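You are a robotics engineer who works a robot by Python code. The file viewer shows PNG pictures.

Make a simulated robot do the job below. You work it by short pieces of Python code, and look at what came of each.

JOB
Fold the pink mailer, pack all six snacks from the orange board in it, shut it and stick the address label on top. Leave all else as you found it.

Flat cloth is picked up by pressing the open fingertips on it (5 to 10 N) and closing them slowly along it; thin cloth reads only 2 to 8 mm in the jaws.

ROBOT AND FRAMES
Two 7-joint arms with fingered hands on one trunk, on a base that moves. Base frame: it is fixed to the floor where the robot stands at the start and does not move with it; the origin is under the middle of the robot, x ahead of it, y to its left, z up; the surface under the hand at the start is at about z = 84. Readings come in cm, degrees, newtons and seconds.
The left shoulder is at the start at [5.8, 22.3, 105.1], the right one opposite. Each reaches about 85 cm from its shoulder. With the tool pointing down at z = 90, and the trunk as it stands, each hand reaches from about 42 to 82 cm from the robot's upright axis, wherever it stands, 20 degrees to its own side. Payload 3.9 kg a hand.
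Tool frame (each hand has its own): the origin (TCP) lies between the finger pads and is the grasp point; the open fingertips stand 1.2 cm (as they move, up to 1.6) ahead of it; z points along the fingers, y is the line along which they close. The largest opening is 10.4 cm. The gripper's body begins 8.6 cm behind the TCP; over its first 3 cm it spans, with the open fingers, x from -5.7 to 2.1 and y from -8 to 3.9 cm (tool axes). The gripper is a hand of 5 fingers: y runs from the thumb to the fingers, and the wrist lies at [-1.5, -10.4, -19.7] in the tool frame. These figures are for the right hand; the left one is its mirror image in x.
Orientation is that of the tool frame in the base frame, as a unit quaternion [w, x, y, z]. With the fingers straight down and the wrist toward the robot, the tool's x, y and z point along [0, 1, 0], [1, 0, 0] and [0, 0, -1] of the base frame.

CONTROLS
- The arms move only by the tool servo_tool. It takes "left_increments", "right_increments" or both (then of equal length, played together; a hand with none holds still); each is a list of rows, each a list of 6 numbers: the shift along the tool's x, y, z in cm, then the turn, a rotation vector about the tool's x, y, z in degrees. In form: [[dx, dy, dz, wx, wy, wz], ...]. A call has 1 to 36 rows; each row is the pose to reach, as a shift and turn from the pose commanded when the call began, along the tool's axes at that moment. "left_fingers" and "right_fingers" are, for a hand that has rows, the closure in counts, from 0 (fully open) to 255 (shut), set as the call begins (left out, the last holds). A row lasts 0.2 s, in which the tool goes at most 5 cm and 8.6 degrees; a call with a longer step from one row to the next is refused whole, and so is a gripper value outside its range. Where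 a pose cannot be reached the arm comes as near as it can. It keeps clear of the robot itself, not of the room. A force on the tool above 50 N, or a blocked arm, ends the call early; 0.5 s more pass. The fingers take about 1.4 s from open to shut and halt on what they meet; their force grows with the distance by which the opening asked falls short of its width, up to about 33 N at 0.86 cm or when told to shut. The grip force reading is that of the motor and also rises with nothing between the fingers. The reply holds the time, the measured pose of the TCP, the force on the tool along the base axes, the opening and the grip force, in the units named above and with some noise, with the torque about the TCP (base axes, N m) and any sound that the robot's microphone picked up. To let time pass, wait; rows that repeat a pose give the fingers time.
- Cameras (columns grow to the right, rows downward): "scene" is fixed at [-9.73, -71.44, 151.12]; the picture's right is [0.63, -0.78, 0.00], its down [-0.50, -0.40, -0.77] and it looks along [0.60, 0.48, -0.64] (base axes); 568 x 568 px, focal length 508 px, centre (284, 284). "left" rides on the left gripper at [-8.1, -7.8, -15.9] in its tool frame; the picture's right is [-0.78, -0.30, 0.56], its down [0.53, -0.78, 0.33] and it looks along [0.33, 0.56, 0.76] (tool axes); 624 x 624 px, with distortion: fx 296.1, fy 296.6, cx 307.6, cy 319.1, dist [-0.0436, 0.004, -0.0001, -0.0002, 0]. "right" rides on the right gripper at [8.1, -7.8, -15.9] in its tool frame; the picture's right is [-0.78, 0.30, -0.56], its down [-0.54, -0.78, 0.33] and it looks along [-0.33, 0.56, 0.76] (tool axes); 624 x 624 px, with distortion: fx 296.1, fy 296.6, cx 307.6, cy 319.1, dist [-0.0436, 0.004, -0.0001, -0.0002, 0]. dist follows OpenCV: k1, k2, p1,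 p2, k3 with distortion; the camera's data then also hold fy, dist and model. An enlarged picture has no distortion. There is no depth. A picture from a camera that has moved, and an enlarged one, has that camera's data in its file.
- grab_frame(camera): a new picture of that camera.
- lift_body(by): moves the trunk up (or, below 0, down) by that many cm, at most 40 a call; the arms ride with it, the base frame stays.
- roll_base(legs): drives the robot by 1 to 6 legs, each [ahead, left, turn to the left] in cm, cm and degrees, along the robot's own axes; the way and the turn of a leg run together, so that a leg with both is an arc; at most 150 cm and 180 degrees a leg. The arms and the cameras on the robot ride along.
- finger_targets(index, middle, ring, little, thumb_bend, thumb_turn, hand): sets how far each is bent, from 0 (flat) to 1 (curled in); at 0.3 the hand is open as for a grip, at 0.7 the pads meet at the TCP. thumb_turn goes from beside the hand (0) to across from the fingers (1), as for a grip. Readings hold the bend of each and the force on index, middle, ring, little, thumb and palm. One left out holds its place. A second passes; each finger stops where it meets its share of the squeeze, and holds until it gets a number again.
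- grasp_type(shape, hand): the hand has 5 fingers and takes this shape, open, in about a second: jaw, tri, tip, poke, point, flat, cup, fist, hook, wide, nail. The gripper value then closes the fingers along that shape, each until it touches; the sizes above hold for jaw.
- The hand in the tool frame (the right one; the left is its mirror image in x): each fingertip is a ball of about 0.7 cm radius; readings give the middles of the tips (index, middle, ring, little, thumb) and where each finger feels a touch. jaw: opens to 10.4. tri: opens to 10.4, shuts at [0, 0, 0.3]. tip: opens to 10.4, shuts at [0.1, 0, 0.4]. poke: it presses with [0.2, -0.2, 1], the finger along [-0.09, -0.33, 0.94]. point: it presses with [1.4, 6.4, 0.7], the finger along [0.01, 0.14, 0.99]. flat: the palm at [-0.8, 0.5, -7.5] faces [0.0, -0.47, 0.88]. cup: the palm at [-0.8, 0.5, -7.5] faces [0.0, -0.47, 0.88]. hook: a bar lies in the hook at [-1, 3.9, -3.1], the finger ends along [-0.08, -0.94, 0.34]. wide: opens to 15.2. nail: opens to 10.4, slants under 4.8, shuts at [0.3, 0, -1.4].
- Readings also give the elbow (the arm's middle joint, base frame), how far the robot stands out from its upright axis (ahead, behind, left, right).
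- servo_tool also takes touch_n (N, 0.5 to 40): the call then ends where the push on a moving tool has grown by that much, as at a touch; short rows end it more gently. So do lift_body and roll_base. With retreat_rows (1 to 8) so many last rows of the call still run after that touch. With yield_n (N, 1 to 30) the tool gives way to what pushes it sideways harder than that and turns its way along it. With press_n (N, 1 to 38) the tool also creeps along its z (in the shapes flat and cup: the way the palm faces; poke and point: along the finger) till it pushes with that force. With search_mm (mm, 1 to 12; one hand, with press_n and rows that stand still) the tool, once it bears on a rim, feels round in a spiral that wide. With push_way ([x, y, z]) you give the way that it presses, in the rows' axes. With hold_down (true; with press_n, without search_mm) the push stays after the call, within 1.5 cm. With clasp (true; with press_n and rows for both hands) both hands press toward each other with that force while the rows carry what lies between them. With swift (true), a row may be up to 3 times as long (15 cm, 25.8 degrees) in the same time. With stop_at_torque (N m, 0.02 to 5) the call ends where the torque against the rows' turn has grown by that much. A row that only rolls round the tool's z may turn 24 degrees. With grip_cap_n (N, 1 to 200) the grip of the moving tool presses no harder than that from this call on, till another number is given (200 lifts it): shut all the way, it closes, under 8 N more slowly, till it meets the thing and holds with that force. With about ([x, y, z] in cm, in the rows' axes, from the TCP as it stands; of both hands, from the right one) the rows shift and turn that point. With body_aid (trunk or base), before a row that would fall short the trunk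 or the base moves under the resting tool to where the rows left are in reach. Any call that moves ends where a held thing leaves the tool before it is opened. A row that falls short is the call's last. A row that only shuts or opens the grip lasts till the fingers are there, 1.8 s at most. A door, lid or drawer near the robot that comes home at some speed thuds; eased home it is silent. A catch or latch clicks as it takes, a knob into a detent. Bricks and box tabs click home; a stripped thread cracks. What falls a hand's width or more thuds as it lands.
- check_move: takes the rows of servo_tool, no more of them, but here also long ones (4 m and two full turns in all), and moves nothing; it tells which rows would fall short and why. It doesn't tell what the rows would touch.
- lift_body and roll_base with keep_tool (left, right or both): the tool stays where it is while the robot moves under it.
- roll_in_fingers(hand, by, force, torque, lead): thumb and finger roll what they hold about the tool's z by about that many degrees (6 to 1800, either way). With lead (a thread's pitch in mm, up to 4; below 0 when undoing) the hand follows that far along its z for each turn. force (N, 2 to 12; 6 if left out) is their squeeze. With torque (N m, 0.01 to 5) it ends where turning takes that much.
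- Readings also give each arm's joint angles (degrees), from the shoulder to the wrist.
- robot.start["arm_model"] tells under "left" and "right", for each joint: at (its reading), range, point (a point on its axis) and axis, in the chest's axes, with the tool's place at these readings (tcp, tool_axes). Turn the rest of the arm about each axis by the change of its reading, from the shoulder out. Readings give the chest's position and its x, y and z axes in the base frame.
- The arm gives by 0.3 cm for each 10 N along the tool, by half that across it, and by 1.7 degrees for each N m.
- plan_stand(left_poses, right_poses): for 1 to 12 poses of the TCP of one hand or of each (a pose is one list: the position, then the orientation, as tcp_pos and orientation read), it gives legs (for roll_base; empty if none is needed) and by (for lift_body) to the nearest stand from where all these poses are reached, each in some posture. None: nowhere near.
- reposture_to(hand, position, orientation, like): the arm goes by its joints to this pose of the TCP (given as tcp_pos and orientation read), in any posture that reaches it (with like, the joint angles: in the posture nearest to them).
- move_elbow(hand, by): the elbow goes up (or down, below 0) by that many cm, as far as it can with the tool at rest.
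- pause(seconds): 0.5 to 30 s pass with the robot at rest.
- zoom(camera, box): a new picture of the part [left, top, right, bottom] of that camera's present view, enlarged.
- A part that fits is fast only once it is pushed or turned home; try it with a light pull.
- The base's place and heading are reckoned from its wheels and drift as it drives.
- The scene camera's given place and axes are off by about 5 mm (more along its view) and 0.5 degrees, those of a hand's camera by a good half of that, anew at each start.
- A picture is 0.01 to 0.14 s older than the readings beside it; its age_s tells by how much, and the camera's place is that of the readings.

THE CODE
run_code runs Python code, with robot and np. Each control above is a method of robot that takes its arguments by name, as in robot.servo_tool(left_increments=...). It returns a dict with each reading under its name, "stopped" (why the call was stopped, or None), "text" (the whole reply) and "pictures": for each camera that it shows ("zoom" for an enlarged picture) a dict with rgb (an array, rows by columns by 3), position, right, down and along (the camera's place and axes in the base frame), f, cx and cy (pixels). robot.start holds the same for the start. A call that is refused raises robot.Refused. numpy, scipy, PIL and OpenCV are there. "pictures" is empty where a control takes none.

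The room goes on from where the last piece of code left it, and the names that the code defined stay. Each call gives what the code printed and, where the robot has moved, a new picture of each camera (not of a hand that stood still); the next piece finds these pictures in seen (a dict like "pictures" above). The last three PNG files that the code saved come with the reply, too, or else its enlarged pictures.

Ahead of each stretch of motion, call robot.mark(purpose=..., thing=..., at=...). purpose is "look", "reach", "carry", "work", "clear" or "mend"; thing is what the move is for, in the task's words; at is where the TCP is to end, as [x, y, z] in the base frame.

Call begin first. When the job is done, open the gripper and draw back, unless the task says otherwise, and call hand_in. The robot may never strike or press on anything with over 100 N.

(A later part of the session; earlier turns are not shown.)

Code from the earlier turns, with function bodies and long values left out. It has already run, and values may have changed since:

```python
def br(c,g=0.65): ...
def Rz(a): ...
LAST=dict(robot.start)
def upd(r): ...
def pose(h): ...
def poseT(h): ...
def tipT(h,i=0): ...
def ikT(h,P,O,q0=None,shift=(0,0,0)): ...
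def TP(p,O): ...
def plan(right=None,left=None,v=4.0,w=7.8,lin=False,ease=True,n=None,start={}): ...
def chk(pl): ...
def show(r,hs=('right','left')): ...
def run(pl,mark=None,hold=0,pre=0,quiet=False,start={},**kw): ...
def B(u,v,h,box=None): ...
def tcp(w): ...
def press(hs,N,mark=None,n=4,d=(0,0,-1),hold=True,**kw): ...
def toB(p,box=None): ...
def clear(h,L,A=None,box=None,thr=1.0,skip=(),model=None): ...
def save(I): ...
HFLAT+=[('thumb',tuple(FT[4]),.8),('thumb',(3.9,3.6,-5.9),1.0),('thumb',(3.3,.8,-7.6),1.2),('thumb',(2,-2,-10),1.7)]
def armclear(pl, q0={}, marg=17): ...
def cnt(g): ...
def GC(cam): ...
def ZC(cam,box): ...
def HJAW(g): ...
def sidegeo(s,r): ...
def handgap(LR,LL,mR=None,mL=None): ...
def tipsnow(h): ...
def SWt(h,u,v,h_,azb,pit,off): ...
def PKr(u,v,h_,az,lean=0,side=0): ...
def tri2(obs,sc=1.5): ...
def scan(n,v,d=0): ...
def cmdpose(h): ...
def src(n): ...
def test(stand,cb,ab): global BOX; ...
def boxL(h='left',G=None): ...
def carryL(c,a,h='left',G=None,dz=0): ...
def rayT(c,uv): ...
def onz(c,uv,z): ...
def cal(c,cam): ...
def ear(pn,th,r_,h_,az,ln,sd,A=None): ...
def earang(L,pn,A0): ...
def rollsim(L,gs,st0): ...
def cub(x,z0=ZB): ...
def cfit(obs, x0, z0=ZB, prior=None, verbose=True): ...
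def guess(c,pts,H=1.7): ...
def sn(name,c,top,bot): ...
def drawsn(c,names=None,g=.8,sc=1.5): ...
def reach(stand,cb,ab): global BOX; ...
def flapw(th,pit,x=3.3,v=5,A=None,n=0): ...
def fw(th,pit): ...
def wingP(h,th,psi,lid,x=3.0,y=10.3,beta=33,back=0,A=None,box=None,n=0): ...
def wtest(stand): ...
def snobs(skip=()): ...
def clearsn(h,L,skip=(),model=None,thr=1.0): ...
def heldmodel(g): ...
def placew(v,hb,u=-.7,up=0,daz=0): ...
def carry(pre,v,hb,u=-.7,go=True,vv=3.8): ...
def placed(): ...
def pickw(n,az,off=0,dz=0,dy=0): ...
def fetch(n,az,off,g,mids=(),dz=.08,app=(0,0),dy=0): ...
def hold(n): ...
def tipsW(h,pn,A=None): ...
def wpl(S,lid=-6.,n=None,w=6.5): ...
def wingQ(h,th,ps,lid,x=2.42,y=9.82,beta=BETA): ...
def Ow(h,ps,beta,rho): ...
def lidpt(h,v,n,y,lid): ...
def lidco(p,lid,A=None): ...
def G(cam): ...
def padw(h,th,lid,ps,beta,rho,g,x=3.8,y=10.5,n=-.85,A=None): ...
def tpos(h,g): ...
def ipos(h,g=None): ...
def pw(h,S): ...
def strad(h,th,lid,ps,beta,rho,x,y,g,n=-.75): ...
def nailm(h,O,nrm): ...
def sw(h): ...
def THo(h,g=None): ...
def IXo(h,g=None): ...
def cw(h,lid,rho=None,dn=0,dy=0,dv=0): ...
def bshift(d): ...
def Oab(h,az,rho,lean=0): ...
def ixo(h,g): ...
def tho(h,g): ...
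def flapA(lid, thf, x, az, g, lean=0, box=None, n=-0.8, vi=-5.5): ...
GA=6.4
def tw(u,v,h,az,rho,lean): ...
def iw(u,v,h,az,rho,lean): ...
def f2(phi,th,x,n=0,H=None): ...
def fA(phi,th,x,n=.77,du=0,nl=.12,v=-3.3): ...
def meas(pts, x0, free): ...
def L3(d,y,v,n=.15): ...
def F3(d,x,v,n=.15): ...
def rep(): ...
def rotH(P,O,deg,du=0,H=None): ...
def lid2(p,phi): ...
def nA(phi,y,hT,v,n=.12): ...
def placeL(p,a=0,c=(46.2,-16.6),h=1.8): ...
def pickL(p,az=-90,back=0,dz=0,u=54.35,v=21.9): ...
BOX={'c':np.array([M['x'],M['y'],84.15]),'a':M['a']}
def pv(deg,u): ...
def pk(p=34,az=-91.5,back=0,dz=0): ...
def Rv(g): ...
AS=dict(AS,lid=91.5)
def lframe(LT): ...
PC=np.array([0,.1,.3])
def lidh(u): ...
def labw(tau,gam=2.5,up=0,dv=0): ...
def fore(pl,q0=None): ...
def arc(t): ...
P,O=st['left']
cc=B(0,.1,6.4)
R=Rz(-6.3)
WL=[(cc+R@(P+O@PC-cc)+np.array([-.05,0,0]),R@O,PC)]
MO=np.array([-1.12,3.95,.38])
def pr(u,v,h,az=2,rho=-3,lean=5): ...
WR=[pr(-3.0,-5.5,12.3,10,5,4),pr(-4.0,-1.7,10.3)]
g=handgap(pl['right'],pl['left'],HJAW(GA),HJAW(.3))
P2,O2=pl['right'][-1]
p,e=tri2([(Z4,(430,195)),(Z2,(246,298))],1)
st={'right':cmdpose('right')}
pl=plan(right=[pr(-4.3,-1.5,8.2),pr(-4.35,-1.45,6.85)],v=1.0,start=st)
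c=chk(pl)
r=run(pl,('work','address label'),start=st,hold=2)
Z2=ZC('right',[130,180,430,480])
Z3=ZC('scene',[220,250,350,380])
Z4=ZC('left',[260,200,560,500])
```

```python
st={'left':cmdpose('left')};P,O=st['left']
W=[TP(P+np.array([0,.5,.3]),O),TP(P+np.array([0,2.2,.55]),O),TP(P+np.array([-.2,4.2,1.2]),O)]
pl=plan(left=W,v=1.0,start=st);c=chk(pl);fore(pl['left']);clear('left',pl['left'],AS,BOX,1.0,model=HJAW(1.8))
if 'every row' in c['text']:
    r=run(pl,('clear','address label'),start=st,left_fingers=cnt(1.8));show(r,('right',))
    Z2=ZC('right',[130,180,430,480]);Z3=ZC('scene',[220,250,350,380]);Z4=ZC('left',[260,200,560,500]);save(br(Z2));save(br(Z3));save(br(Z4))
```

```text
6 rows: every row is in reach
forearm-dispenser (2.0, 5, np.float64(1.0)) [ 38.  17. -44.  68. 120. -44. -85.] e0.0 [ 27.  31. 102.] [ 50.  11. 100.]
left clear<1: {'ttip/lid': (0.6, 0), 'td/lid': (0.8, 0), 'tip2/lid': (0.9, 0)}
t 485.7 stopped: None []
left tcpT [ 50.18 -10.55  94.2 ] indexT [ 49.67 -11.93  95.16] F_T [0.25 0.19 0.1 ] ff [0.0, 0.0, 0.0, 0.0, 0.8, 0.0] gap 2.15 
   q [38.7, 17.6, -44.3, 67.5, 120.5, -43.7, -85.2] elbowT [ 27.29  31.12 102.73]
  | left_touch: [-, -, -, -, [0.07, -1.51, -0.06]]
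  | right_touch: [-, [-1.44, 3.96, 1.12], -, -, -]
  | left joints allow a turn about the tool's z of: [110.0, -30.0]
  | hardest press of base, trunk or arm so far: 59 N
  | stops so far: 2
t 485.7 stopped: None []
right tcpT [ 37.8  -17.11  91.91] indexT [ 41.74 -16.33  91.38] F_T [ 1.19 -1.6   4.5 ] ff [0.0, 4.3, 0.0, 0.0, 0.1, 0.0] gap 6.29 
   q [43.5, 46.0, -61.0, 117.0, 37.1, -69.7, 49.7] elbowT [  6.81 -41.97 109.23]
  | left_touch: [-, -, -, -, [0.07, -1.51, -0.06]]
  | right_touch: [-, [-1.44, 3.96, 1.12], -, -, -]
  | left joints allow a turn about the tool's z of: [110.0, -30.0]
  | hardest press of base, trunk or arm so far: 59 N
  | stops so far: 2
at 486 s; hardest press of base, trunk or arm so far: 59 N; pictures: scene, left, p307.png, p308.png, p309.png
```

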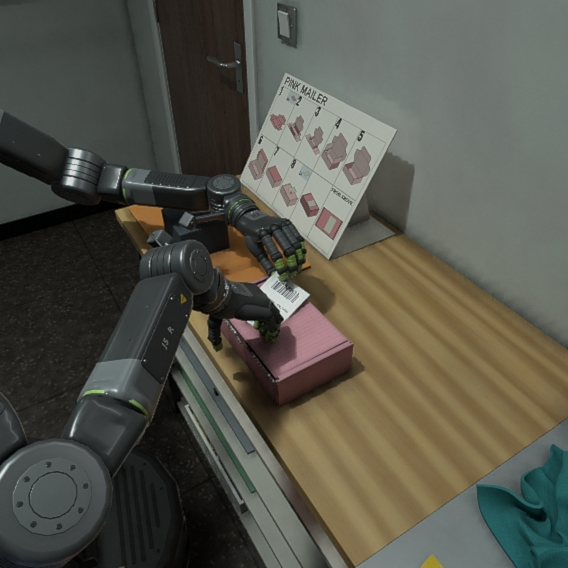

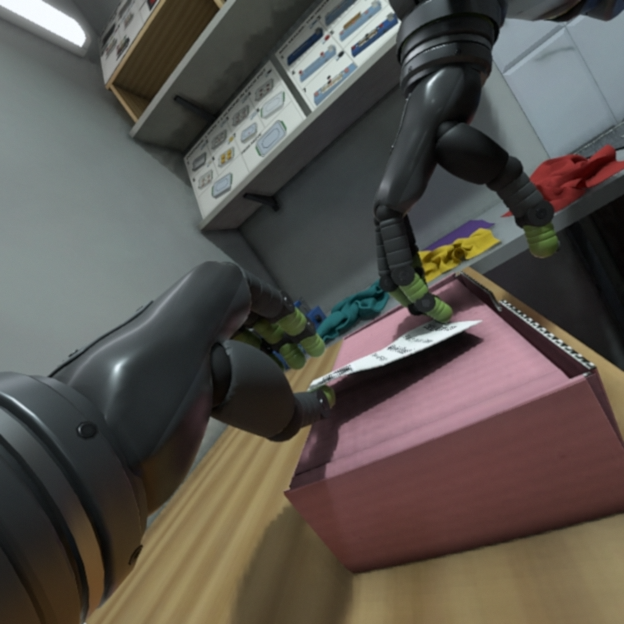

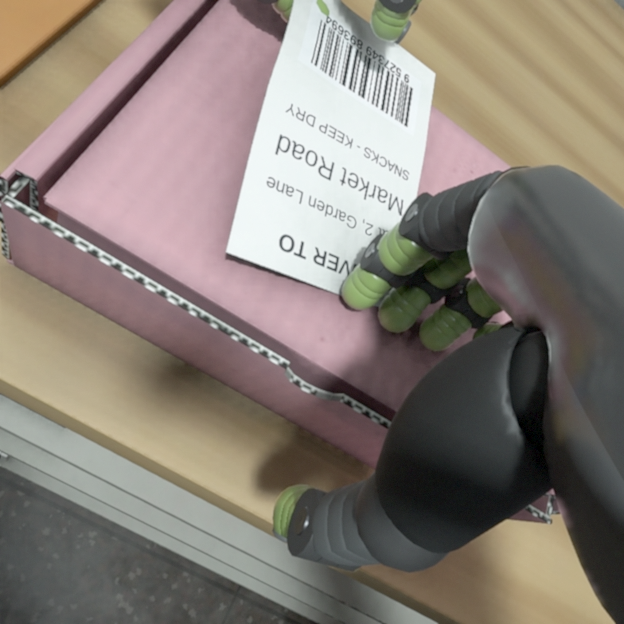

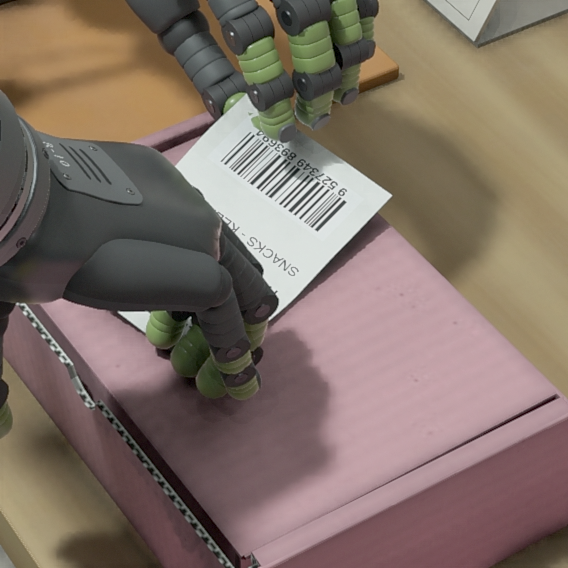

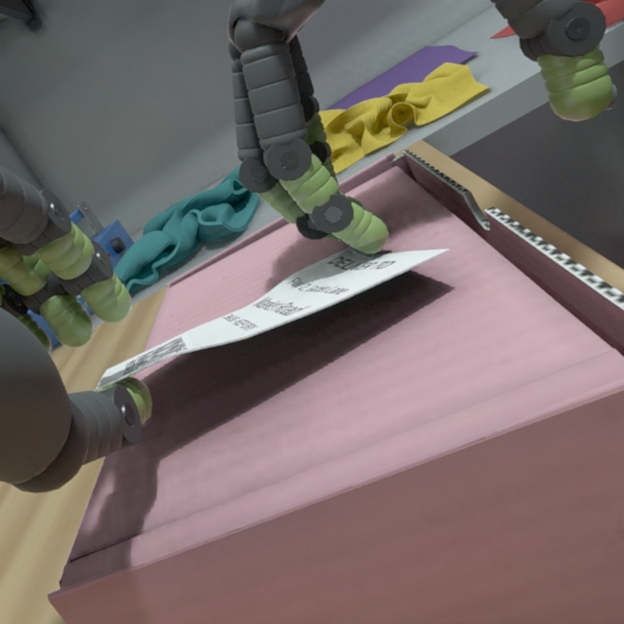

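```python
for n,obs in[('nl',[(Z4,(449,250)),(Z2,(226,257))]),('fr',[(Z3,(392,195)),(Z2,(436,73))]),('fl',[(Z3,(247,93)),(Z4,(97,388))])]:
    p,e=tri2(obs,1);print(n,toB(p).round(2),e)
P,O=poseT('left');print('thumb',toB(P+O@np.array(LAST['left_fingertips'][4])).round(2),LAST['left_fingertips'])
P,O=poseT('right');print([toB(P+O@np.array(t)).round(2).tolist() for t in LAST['right_fingertips']])
print('lid fl',toB(onz(Z2,(45,202),84.15+6.1)).round(2))
save(br(ZC('left',[280,340,380,440])));save(br(ZC('right',[200,140,360,300])));save(br(ZC('left',[390,270,490,370])))
```

```text
nl [-5.95  4.78  7.33] 0.01
fr [7.47 1.27 7.65] 0.01
fl [4.38 7.66 9.79] 0.19
thumb [4.3  7.17 8.29] [[-0.61, 1.61, 0.35], [1.15, 1.63, 0.4], [2.64, 1.7, -0.03], [4.18, 1.93, -1.22], [0.15, -2.13, 0.28]]
[[-4.23, 0.2, 7.23], [-4.25, -1.47, 7.09], [-4.06, -3.16, 7.35], [-3.83, -4.77, 8.41], [-12.21, -0.72, 7.7]]
lid fl [-6.99 10.11  6.1 ]
at 486 s; hardest press of base, trunk or arm so far: 59 N; pictures: p310.png, p311.png, p312.png
```

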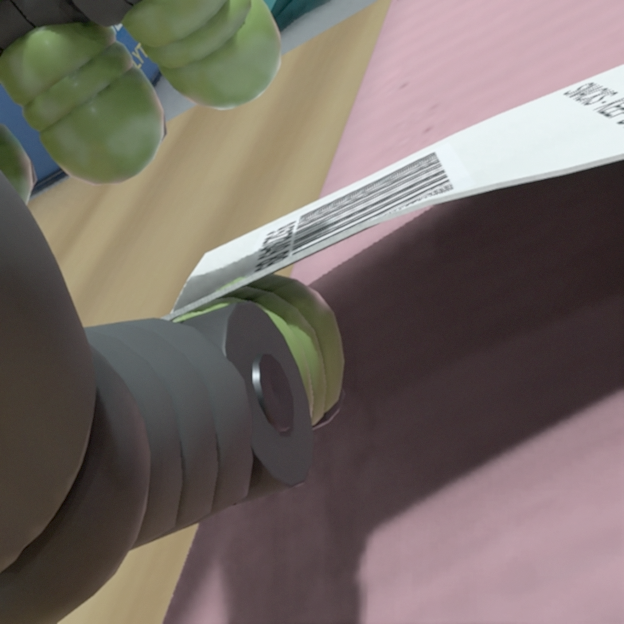

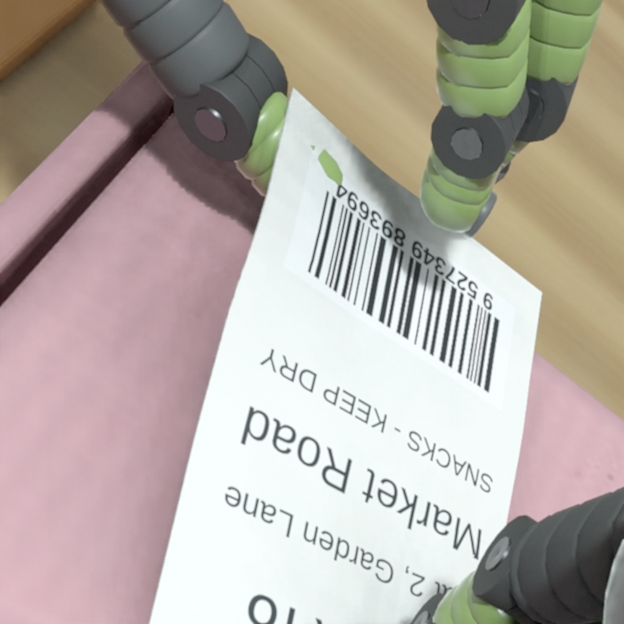

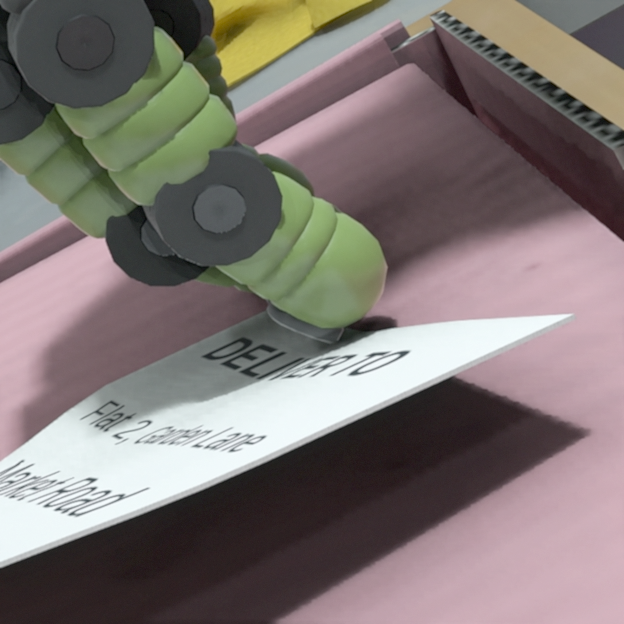

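```python
nl=toB(tri2([(Z4,(449,250)),(Z2,(226,257))],1)[0]);pe=toB(onz(Z2,(342,294),84.15+6.6));d=pe-nl;d/=np.linalg.norm(d);nr=nl+7.5*d;print(pe.round(2),'nr',nr.round(2),'yaw',np.degrees(np.arctan2(d[0],-d[1])).round(1))
pl_=toB(onz(Z2,(262,120),84.15+8.3));print('left edge pt',pl_.round(2),np.degrees(np.arctan2(pl_[1]-nl[1],pl_[0]-nl[0])).round(1))
print(HFLAT)
```

```text
[-4.29  0.58  6.6 ] nr [-3.23 -2.1   6.13] yaw 21.5
left edge pt [-1.25  6.23  8.3 ] 17.1
[('palm', (0, 0, -10.5), 2.3), ('palm', (-3.5, 0, -10.5), 2.3), ('wrist', (-1.5, -4, -13), 3.7), ('wrist', (-1.5, -7.5, -16.5), 4.2), ('J6', (-1.5, -10.4, -19.7), 5.8), ('cam', (8.6, -8.6, -17.0), 2.7), ('camarm', (5, -7.2, -15.8), 1.2), ('tip', (np.float64(1.1), np.float64(9.33), np.float64(-2.14)), 0.7), ('fing', (np.float64(1.012), np.float64(8.2862), np.float64(-3.7780000000000005)), 0.85), ('fing', (np.float64(0.9), np.float64(6.8099), np.float64(-5.714900000000001)), 0.95), ('fing', (np.float64(0.8), np.float64(5.0903), np.float64(-7.042800000000001)), 0.9), ('mcp', (np.float64(0.7), np.float64(3.3), np.float64(-8.3)), 1.15), ('tip', (np.float64(-1.06), np.float64(10.68), np.float64(-2.01)), 0.7), ('fing', (np.float64(-1.0688), np.float64(9.3392), np.float64(-3.6765999999999996)), 0.85), ('fing', (np.float64(-1.08), np.float64(7.4849000000000006), np.float64(-5.649900000000001)), 0.95), ('fing', (np.float64(-1.09), np.float64(5.4277999999999995), np.float64(-7.010300000000001)), 0.9), ('mcp', (np.float64(-1.1), np.float64(3.3), np.float64(-8.3)), 1.15), ('tip', (np.float64(-3.21), np.float64(9.6), np.float64(-2.28)), 0.7), ('fing', (np.float64(-3.1198), np.float64(8.496799999999999), np.float64(-3.887199999999999)), 0.85), ('fing', (np.float64(-3.005), np.float64(6.9449), np.float64(-5.7849)), 0.95), ('fing',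 (np.float64(-2.9025), np.float64(5.1578), np.float64(-7.0778)), 0.9), ('mcp', (np.float64(-2.8), np.float64(3.3), np.float64(-8.3)), 1.15), ('tip', (np.float64(-5.49), np.float64(7.7), np.float64(-3.53)), 0.7), ('fing', (np.float64(-5.2942), np.float64(6.9048), np.float64(-4.950199999999999)), 0.85), ('fing', (np.float64(-5.045), np.float64(5.7449), np.float64(-6.6099)), 0.95), ('fing', (np.float64(-4.8225), np.float64(4.3078), np.float64(-7.690299999999999)), 0.9), ('mcp', (np.float64(-4.6), np.float64(2.8), np.float64(-8.7)), 1.15), ('thumb', (np.float64(3.97), np.float64(5.63), np.float64(-4.74)), 0.8), ('thumb', (3.9, 3.6, -5.9), 1.0), ('thumb', (3.3, 0.8, -7.6), 1.2), ('thumb', (2, -2, -10), 1.7)]
at 486 s; hardest press of base, trunk or arm so far: 59 N; pictures: none, as the robot has not moved
```

```python
st={h:cmdpose(h) for h in('left','right')};P,O=st['left'];Pr,Or=st['right']
TL=np.array(LAST['left_fingertips'][4]);t0=toB(P+O@TL);print(t0.round(2))
NR=np.array([-3.3,-2.15]);d=t0[:2]-NR
def rot2(v,a): return (Rz(a)@np.r_[v,0])[:2]
t1=NR+rot2(d,-8);t2=NR+rot2(d,-15)*.97;t3=np.array([-5.55,-3.75])+rot2(d,-19.5)*1.005;print(t1,t2,t3)
WL=[(B(t[0],t[1],h),O,TL) for t,h in[(t1,8.15),(t2,8.0),(t3,7.9)]]
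WR=[TP(Pr+np.array([-.5,-.3,1.6]),Or),TP(B(-13.3,-4.5,8.6),Oab('right',18,16,0))]
pL=plan(left=WL,v=1.0,start=st)['left'];pR=plan(right=WR,v=2.0,w=6,start=st)['right']
pl={'left':[st['left']]*2+pL,'right':pR};n=max(map(len,pl.values()));pl={h:L+[L[-1]]*(n-len(L)) for h,L in pl.items()}
c=chk(pl);fore(pl['left']);armclear({'right':pl['right']});clear('left',pl['left'],AS,BOX,.8,model=HJAW(2.1));clear('right',pl['right'][1:],AS,BOX,1.0,model=HJAW(GA));clear('right',pl['right'][-1:],AS,BOX,2.0,model=HFLAT)
g=handgap(pl['right'],pl['left'],HJAW(GA),HJAW(2.1));handgap(pl['right'][-1:],pl['left'][-1:],HFLAT,HJAW(2.1))
if 'every row' in c['text'] and g>2:
    r=run(pl,('mend','address label','left'),start=st)
    Z2=ZC('right',[150,130,450,430]);Z3=ZC('scene',[220,250,350,380]);Z4=ZC('left',[260,200,560,500]);save(br(Z2));save(br(Z3));save(br(Z4))
```

```text
[4.24 7.25 8.39]
[5.47 6.11] [6.12 4.77] [4.75 2.63]
10 rows: every row is in reach
forearm-dispenser (2.0, 0, np.float64(1.0)) [ 42.  10. -45.  59. 120. -43. -88.] e0.0 [ 28.  26. 103.] [51.  7. 99.]
right arm gap (12.9, 'cabinet', 3, np.float64(0.0)) elbow z [109, 110, 111, 111, 112, 113, 113, 113, 113, 113] q [ 29.  66. -60. 130.  17. -43.  46.] err 0.0
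left clear<0.8: {}
right clear<1: {}
right clear<2: {}
hand-hand gap (7.0, 'ipip', 'itip', 0)
hand-hand gap (6.9, 'tip', 'idip', 0)
t 488.7 stopped: None []
left tcpT [ 50.63 -15.1   93.84] indexT [ 50.13 -16.48  94.79] F_T [ 1.08 -0.69 -0.6 ] ff [0.1, 0.0, 0.0, 0.0, 0.8, 0.0] gap 1.89 
   q [41.5, 10.3, -44.4, 59.4, 118.7, -43.3, -87.2] elbowT [ 27.94  26.35 102.8 ]
right tcpT [ 32.6  -21.02  92.88] indexT [ 36.2  -19.26  93.44] F_T [-0.14  1.01  0.2 ] ff [0.0, 0.1, 0.1, 0.0, 0.0, 0.0] gap 6.3 
   q [29.7, 65.7, -59.8, 130.5, 18.0, -44.3, 45.4] elbowT [ -3.16 -46.16 113.45]
  | left_touch: [-, -, -, -, [-0.11, -1.14, 0.01]]
  | left joints allow a turn about the tool's z of: [50.0, -30.0]
  | right joints allow a turn about the tool's z of: [110.0, -260.0]
  | hardest press of base, trunk or arm so far: 59 N
  | stops so far: 2
at 489 s; hardest press of base, trunk or arm so far: 59 N; pictures: scene, right, left, p313.png, p314.png, p315.png
```

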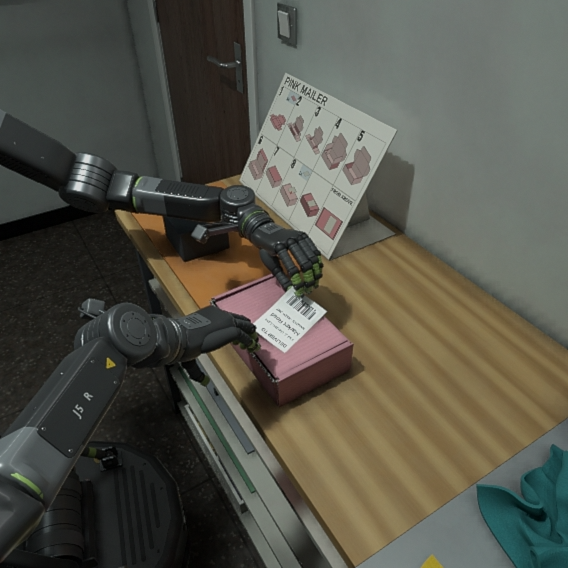

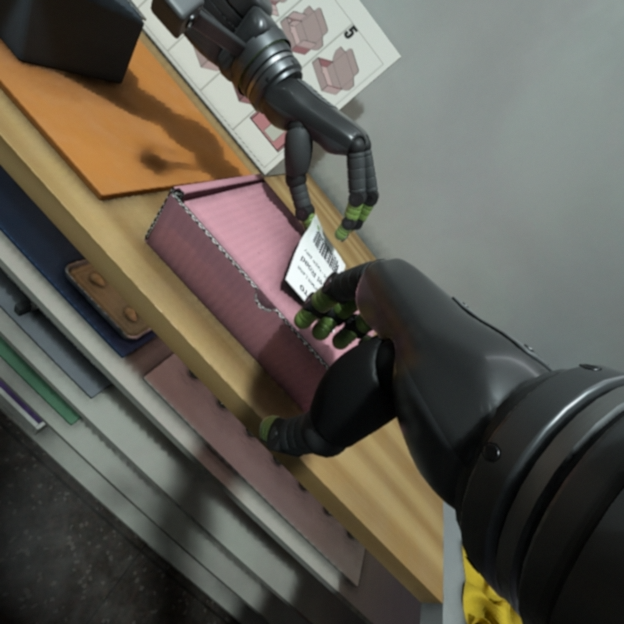

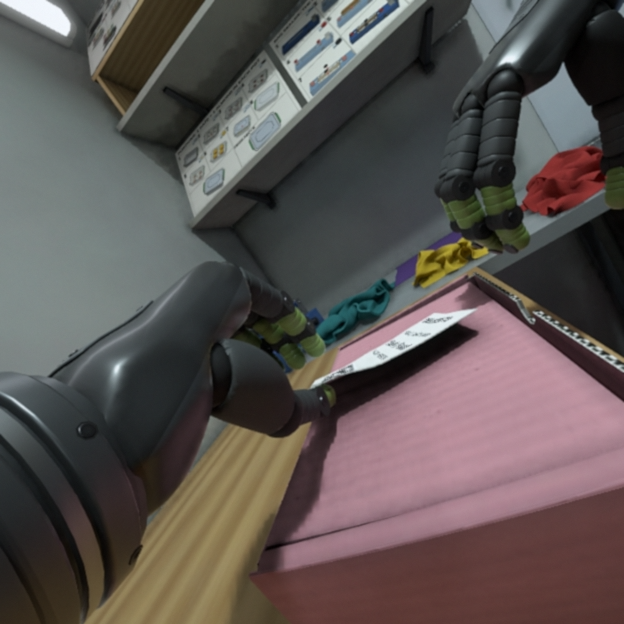

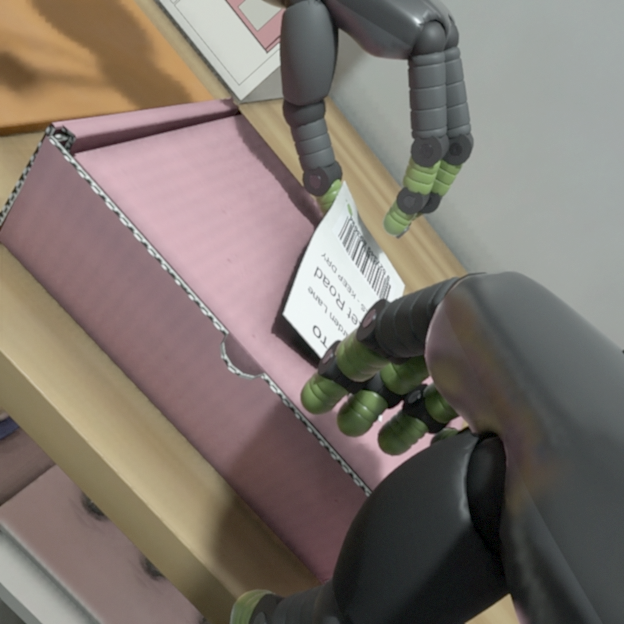

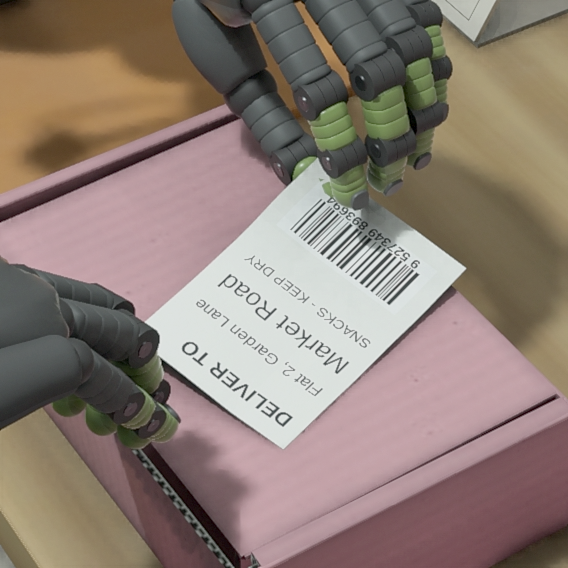

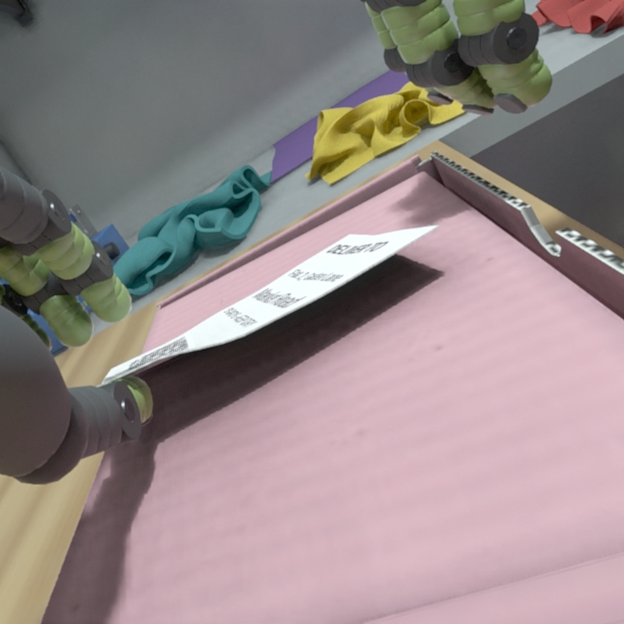

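```python
nl=toB(tri2([(Z4,(438,226)),(Z2,(282,314))],1)[0]);print('nl',nl.round(2))
nr=toB(onz(Z3,(283,448),84.15+6.25))+np.array([0,.22,0]);print('nr',nr.round(2))
p,e=tri2([(Z3,(467,269)),(Z2,(405,286))],1);print('fr',toB(p).round(2),e)
p,e=tri2([(Z3,(316,157)),(Z2,(344,181))],1);print('fl',toB(p).round(2),e)
d=nl-nr;print('yaw from near edge',np.degrees(np.arctan2(-d[0],d[1])),np.linalg.norm(d))
st={h:cmdpose(h) for h in('left','right')};P,O=st['left'];T0=P+O@TL;print(toB(T0).round(2))
for yw in(-12,-16,-20):
    pl=plan(left=[(T0,Rz(yw)@O,TL)],w=5,start=st);print(yw);c=chk(pl)
    for dz in(0,-4,-7):
        q,e,el,wr=ikT('left',*pl['left'][-1],None,(0,0,dz));print('   ',dz,q.round(0),round(e,1),el.round(0),wr.round(0))
```

```text
nl [-5.51  0.28  7.58]
nr [-2.91 -6.73  6.25]
fr [ 7.8  -3.52  7.16] 0.02
fl [5.11 3.34 9.33] 0.04
yaw from near edge 20.324386508934726 7.5910982309695125
[4.78 2.62 7.84]
-12
4 rows: every row is in reach
    0 [ 49.   5. -44.  41. 123. -62. -96.] 0.0 [ 31.  23. 106.] [55.  6. 99.]
    -4 [ 50.   8. -45.  50. 122. -59. -88.] 0.0 [ 31.  24. 102.] [55.  6. 99.]
    -7 [ 52.  10. -46.  55. 121. -57. -83.] 0.0 [ 32.  25. 100.] [55.  6. 99.]
-16
5 rows: every row is in reach
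    0 [  53.    2.  -44.   31.  124.  -68. -100.] 0.0 [ 31.  21. 108.] [57.  6. 99.]
    -4 [ 53.   6. -45.  43. 123. -65. -92.] 0.0 [ 32.  23. 104.] [57.  6. 99.]
    -7 [ 54.   8. -46.  49. 123. -63. -86.] 0.0 [ 32.  24. 101.] [57.  6. 99.]
-20
6 rows: every row is in reach
    0 [  60.   -4.  -44.   15.  125.  -77. -107.] 0.0 [ 32.  17. 111.] [58.  5. 99.]
    -4 [ 57.   3. -45.  34. 124. -72. -95.] 0.0 [ 33.  21. 105.] [58.  5. 99.]
    -7 [ 57.   5. -46.  41. 124. -69. -90.] 0.0 [ 33.  22. 102.] [58.  5. 99.]
at 489 s; hardest press of base, trunk or arm so far: 59 N; pictures: scene
```

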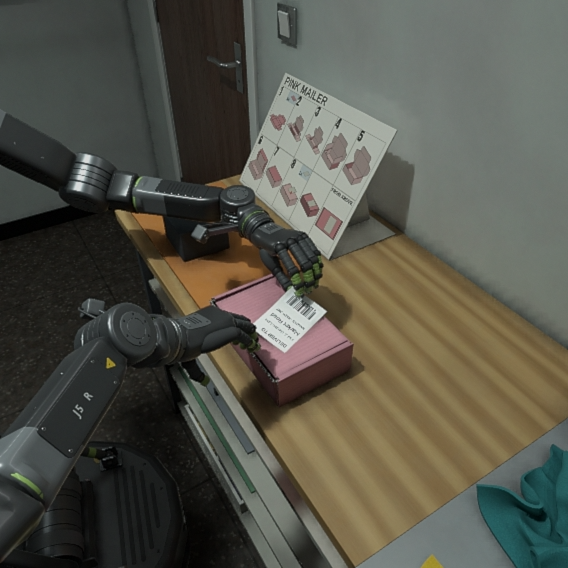

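```python
pl=plan(left=[(B(4.73,3.0,7.85),Rz(-17.5)@O,TL)],w=4.5,start=st);c=chk(pl);fore(pl['left']);clear('left',pl['left'],AS,BOX,.8,model=HJAW(2.1))
if 'every row' in c['text']:
    r=run(pl,('mend','address label'),start=st)
    robot.mark(purpose='reach',thing='address label',at=[round(float(x),1) for x in pose('right')[0]])
    r=upd(robot.grasp_type(shape='flat',hand='right'));show(r,('right',));print(r['right_fingertips'])
    Z2=ZC('right',[150,130,450,430]);Z3=ZC('scene',[220,250,350,380]);Z4=ZC('left',[260,200,560,500]);save(br(Z2));save(br(Z3));save(br(Z4))
```

```text
6 rows: every row is in reach
forearm-dispenser (3.3, 0, np.float64(0.7)) [  54.    1.  -44.   29.  124.  -71. -101.] e0.0 [ 32.  20. 108.] [57.  6. 99.]
left clear<0.8: {}
t 490.4 stopped: None []
left tcpT [ 50.06 -14.66  93.8 ] indexT [ 49.15 -15.82  94.76] F_T [-0.48  0.15 -0.4 ] ff [0.0, 0.1, 0.0, 0.0, 0.8, 0.0] gap 1.9 
   q [53.9, 1.1, -42.7, 29.2, 123.5, -71.7, -101.4] elbowT [ 31.53  20.36 108.07]
  | left_touch: [-, -, -, -, [-0.04, -1.16, 0.01]]
  | left joints allow a turn about the tool's z of: [0.0, -50.0]
  | hardest press of base, trunk or arm so far: 59 N
  | stops so far: 2
t 491.3 stopped: None []
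right tcpT [ 32.62 -21.02  92.88] indexT [ 40.1  -17.11  97.08] F_T [ 0.4   0.67 -0.2 ] ff [0.0, 0.0, 0.1, 0.1, 0.0, 0.1] gap 9.59 
   q [29.7, 65.7, -59.8, 130.5, 18.0, -44.3, 45.5] elbowT [ -3.16 -46.16 113.45]
  | left_touch: [-, -, -, -, [-0.09, -1.1, 0.23]]
  | hardest press of base, trunk or arm so far: 59 N
  | stops so far: 2
[[1.15, 9.13, -2.07], [-1.13, 10.21, -1.54], [-3.2, 9.51, -2.19], [-5.4, 7.13, -3.16], [4.71, 5.32, -4.52]]
at 491 s; hardest press of base, trunk or arm so far: 59 N; pictures: scene, right, left, p316.png, p317.png, p318.png
```

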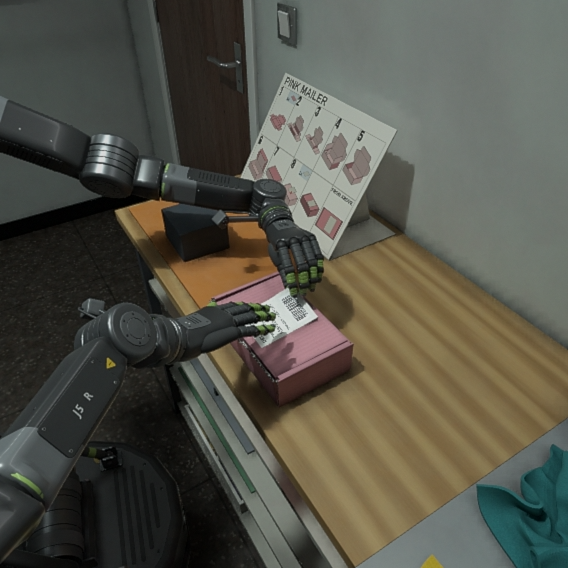

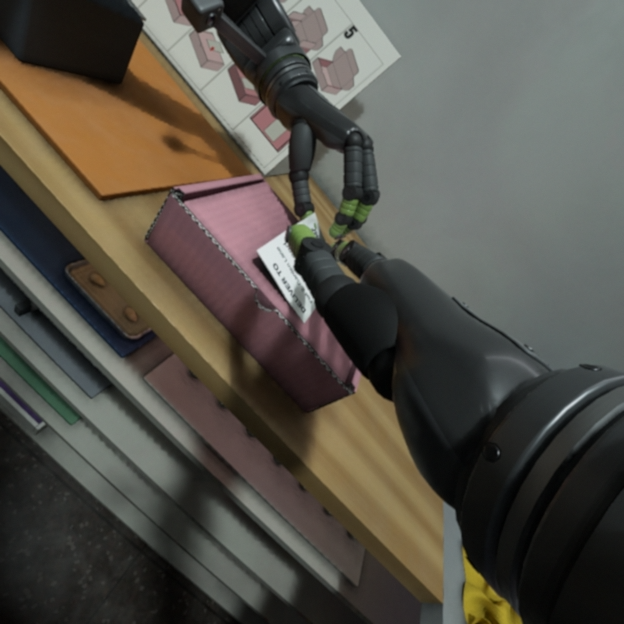

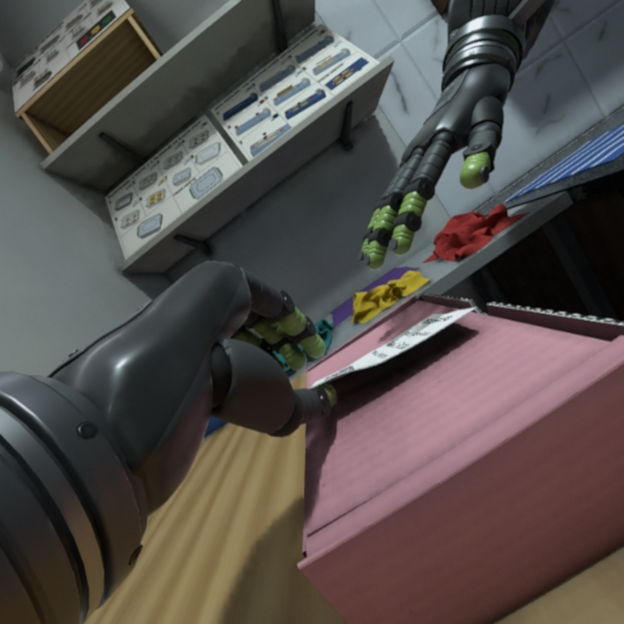

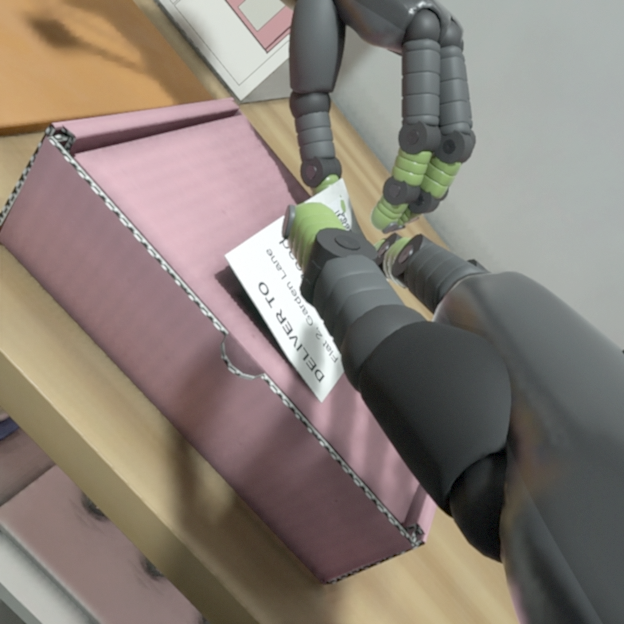

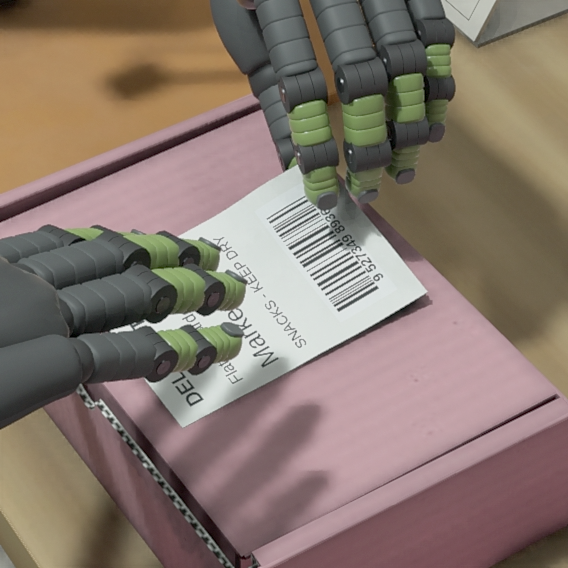

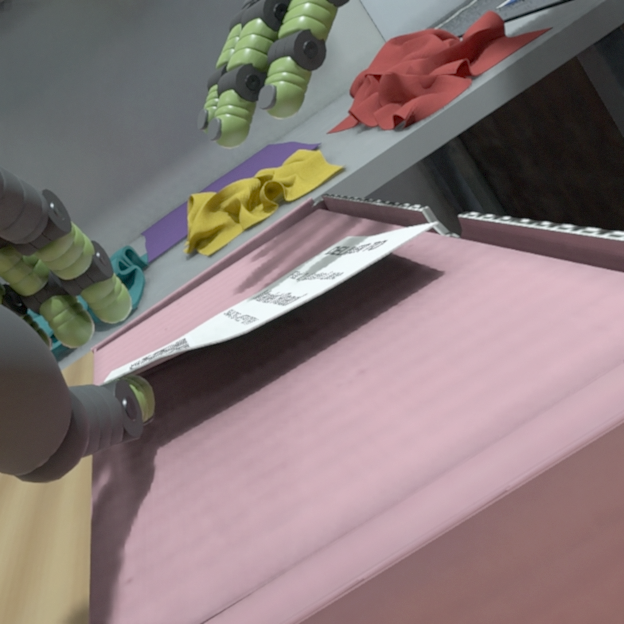

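```python
c1=ZC('scene',[220,250,350,380]); c2=ZC('left',[260,200,560,500]); c3=GC('right')
from PIL import Image
Image.fromarray(br(c1)).save('a1.png') if False else None
print(type(br(c1)))
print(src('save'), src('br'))
```

```text
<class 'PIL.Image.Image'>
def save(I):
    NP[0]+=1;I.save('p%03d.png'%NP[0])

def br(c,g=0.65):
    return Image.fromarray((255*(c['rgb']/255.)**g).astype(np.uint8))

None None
at 491 s; hardest press of base, trunk or arm so far: 59 N; pictures: 1157_zoom.png, 1158_zoom.png
```

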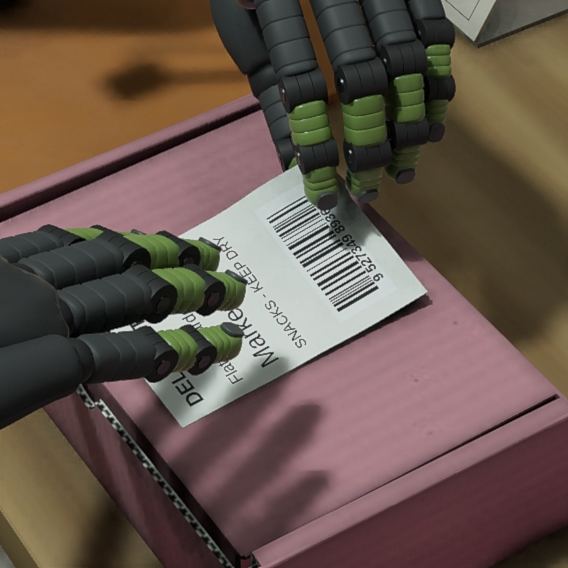

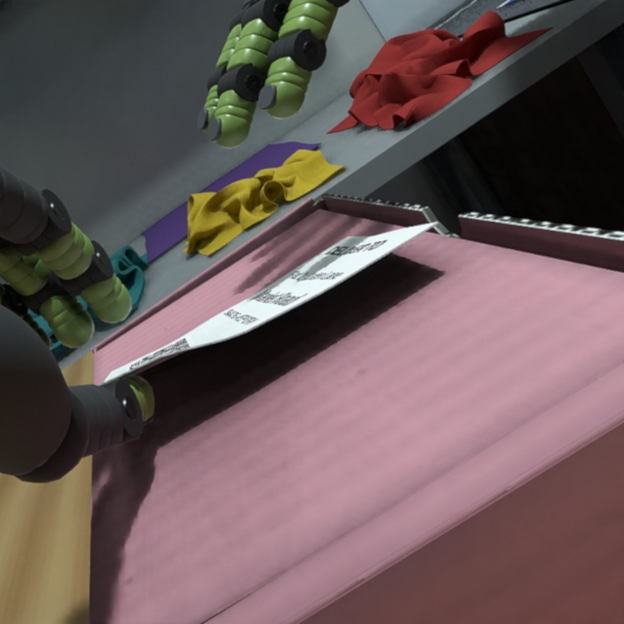

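```python
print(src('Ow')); print(HFLAT)
FT=[np.array(t) for t in LAST['right_fingertips']]
print(FT)
Or=Oab('right',18,16,0)
print(Or.round(2))
print('now',[toB(tipT('right',i)).round(1) for i in range(5)])
print('left',[toB(tipT('left',i)).round(1) for i in range(5)])
w=(B(-1.6,-0.3,7.0),Or,FT[1])
P,O=tcp(w)
print([toB(P+O@t).round(1) for t in FT])
st={'right':cmdpose('right')}
pl=plan(right=[w],start=st,v=2)
chk(pl)
clear('right',pl['right'],AS,BOX,2.0,model=HFLAT)
handgap(pl['right'],[poseT('left')],HFLAT,HJAW(2.1))
armclear(pl)
```

```text
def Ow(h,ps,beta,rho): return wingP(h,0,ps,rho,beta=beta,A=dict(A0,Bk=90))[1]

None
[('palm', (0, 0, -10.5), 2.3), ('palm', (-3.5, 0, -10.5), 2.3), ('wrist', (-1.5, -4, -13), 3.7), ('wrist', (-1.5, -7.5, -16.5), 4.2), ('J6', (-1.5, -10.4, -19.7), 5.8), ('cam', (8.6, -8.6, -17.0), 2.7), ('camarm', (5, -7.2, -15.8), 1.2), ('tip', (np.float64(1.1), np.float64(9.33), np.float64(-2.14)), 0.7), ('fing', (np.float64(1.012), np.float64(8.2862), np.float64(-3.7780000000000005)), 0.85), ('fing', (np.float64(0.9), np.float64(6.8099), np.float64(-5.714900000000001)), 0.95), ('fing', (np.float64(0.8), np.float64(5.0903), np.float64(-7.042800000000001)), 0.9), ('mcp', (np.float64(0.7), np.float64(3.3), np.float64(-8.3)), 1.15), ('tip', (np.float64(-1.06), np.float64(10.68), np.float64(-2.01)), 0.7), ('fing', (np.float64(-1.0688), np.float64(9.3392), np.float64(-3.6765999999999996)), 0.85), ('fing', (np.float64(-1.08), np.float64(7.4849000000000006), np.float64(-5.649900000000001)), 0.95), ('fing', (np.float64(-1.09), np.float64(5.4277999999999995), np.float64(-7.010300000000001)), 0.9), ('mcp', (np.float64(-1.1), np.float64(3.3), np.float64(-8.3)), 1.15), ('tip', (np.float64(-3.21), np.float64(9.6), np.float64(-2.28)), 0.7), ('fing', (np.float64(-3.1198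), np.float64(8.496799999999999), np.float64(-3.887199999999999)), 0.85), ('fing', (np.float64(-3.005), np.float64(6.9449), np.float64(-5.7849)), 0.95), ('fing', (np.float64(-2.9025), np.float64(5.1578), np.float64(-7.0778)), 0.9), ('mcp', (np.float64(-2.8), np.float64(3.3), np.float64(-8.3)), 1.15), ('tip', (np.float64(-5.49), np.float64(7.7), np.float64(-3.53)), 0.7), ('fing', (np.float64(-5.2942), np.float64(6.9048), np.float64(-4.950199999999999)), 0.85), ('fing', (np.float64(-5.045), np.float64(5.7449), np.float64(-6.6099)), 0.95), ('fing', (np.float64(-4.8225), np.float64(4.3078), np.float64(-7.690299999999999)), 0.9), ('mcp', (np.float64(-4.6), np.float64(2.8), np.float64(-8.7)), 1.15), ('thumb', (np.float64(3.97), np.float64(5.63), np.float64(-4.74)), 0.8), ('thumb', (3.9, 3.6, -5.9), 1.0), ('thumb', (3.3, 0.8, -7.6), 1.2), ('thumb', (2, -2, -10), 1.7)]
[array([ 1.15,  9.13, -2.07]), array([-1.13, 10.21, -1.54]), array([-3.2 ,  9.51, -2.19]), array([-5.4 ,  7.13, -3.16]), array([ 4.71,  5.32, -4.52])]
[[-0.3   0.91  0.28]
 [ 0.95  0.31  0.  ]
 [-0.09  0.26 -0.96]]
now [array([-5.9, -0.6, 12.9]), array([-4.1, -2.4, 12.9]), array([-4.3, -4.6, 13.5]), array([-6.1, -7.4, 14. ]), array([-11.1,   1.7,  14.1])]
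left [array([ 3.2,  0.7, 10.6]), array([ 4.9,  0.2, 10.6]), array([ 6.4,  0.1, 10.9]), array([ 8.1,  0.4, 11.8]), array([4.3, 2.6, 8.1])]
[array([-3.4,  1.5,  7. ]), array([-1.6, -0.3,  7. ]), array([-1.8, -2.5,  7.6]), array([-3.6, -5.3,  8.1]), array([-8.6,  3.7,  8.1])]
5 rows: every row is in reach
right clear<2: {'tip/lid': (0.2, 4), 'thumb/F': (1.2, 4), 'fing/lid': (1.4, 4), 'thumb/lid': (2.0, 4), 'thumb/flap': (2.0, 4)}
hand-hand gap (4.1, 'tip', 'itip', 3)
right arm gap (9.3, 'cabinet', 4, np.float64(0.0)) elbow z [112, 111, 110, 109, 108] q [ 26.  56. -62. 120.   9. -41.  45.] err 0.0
at 491 s; hardest press of base, trunk or arm so far: 59 N; pictures: scene
```

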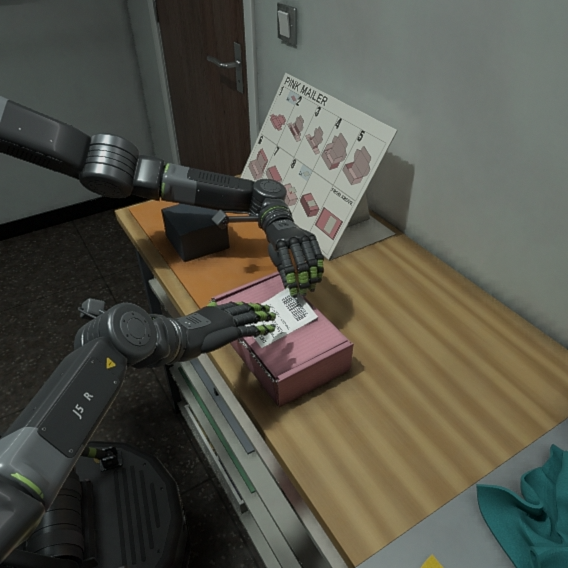

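```python
w=(B(-1.8,-0.8,7.25),Or,FT[1])
st={'right':cmdpose('right')}
pl=plan(right=[w],start=st,v=1.5)
r=run(pl,('work','address label'),start=st,touch_n=5)
print([toB(tipT('right',i)).round(2) for i in range(5)])
r=press(('right',),10,('work','address label'),n=6)
print([toB(tipT('right',i)).round(2) for i in range(5)])
print('left',r['left_force'],r['left_finger forces'])
save(br(ZC('scene',[220,250,350,380]))); save(br(ZC('left',[260,200,560,500]))); save(br(ZC('right',[150,130,450,430])))
```

```text
t 494.1 stopped: None []
right tcpT [ 35.04 -19.56  87.2 ] indexT [ 42.75 -15.43  91.91] F_T [ 0.35 -0.41  0.2 ] ff [0.0, 0.0, 0.0, 0.0, 0.0, 0.1] gap 0.0 
   q [25.7, 56.6, -61.1, 120.7, 9.6, -41.4, 45.2] elbowT [ -1.91 -43.68 109.19]
  | left_touch: [-, -, -, -, [-0.13, -1.08, 0.0]]
  | right joints allow a turn about the tool's z of: [120.0, -40.0]
  | hardest press of base, trunk or arm so far: 59 N
  | stops so far: 2
[array([-3.21,  1.09,  7.76]), array([-1.41, -0.74,  7.74]), array([-1.68, -3.15,  8.28]), array([-3.41, -5.86,  8.87]), array([-8.18,  2.63,  8.75])]
t 495.9 stopped: None []
right tcpT [ 35.08 -19.53  85.86] indexT [ 42.75 -15.41  91.01] F_T [-0.98 -0.23  7.1 ] ff [3.8, 3.5, 0.0, 0.0, 0.0, 0.0] gap 0.0 
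   q [23.0, 55.6, -60.2, 118.5, 5.7, -38.3, 46.5] elbowT [ -2.29 -43.39 108.19]
  | left_mean force: [-0.67, -0.28, -0.31]
  | left_touch: [-, -, -, -, [-0.36, -1.12, 0.13]]
  | right_mean force: [-0.7, -0.03, 3.61]
  | right_touch: [[1.13, 9.7, -2.25], [-1.09, 10.7, -1.64], -, -, -]
  | right joints allow a turn about the tool's z of: [130.0, -40.0]
  | hardest press of base, trunk or arm so far: 59 N
  | stops so far: 2
[array([-3.21,  1.11,  6.86]), array([-1.43, -0.8 ,  7.05]), array([-1.76, -3.16,  7.16]), array([-3.5 , -5.87,  7.69]), array([-8.28,  2.61,  7.52])]
left [-0.9, 0.0, -0.2] [0.1, 0.1, 0.1, 0.0, 0.4, 0.0]
at 496 s; hardest press of base, trunk or arm so far: 59 N; pictures: scene, right, left, p319.png, p320.png, p321.png
```

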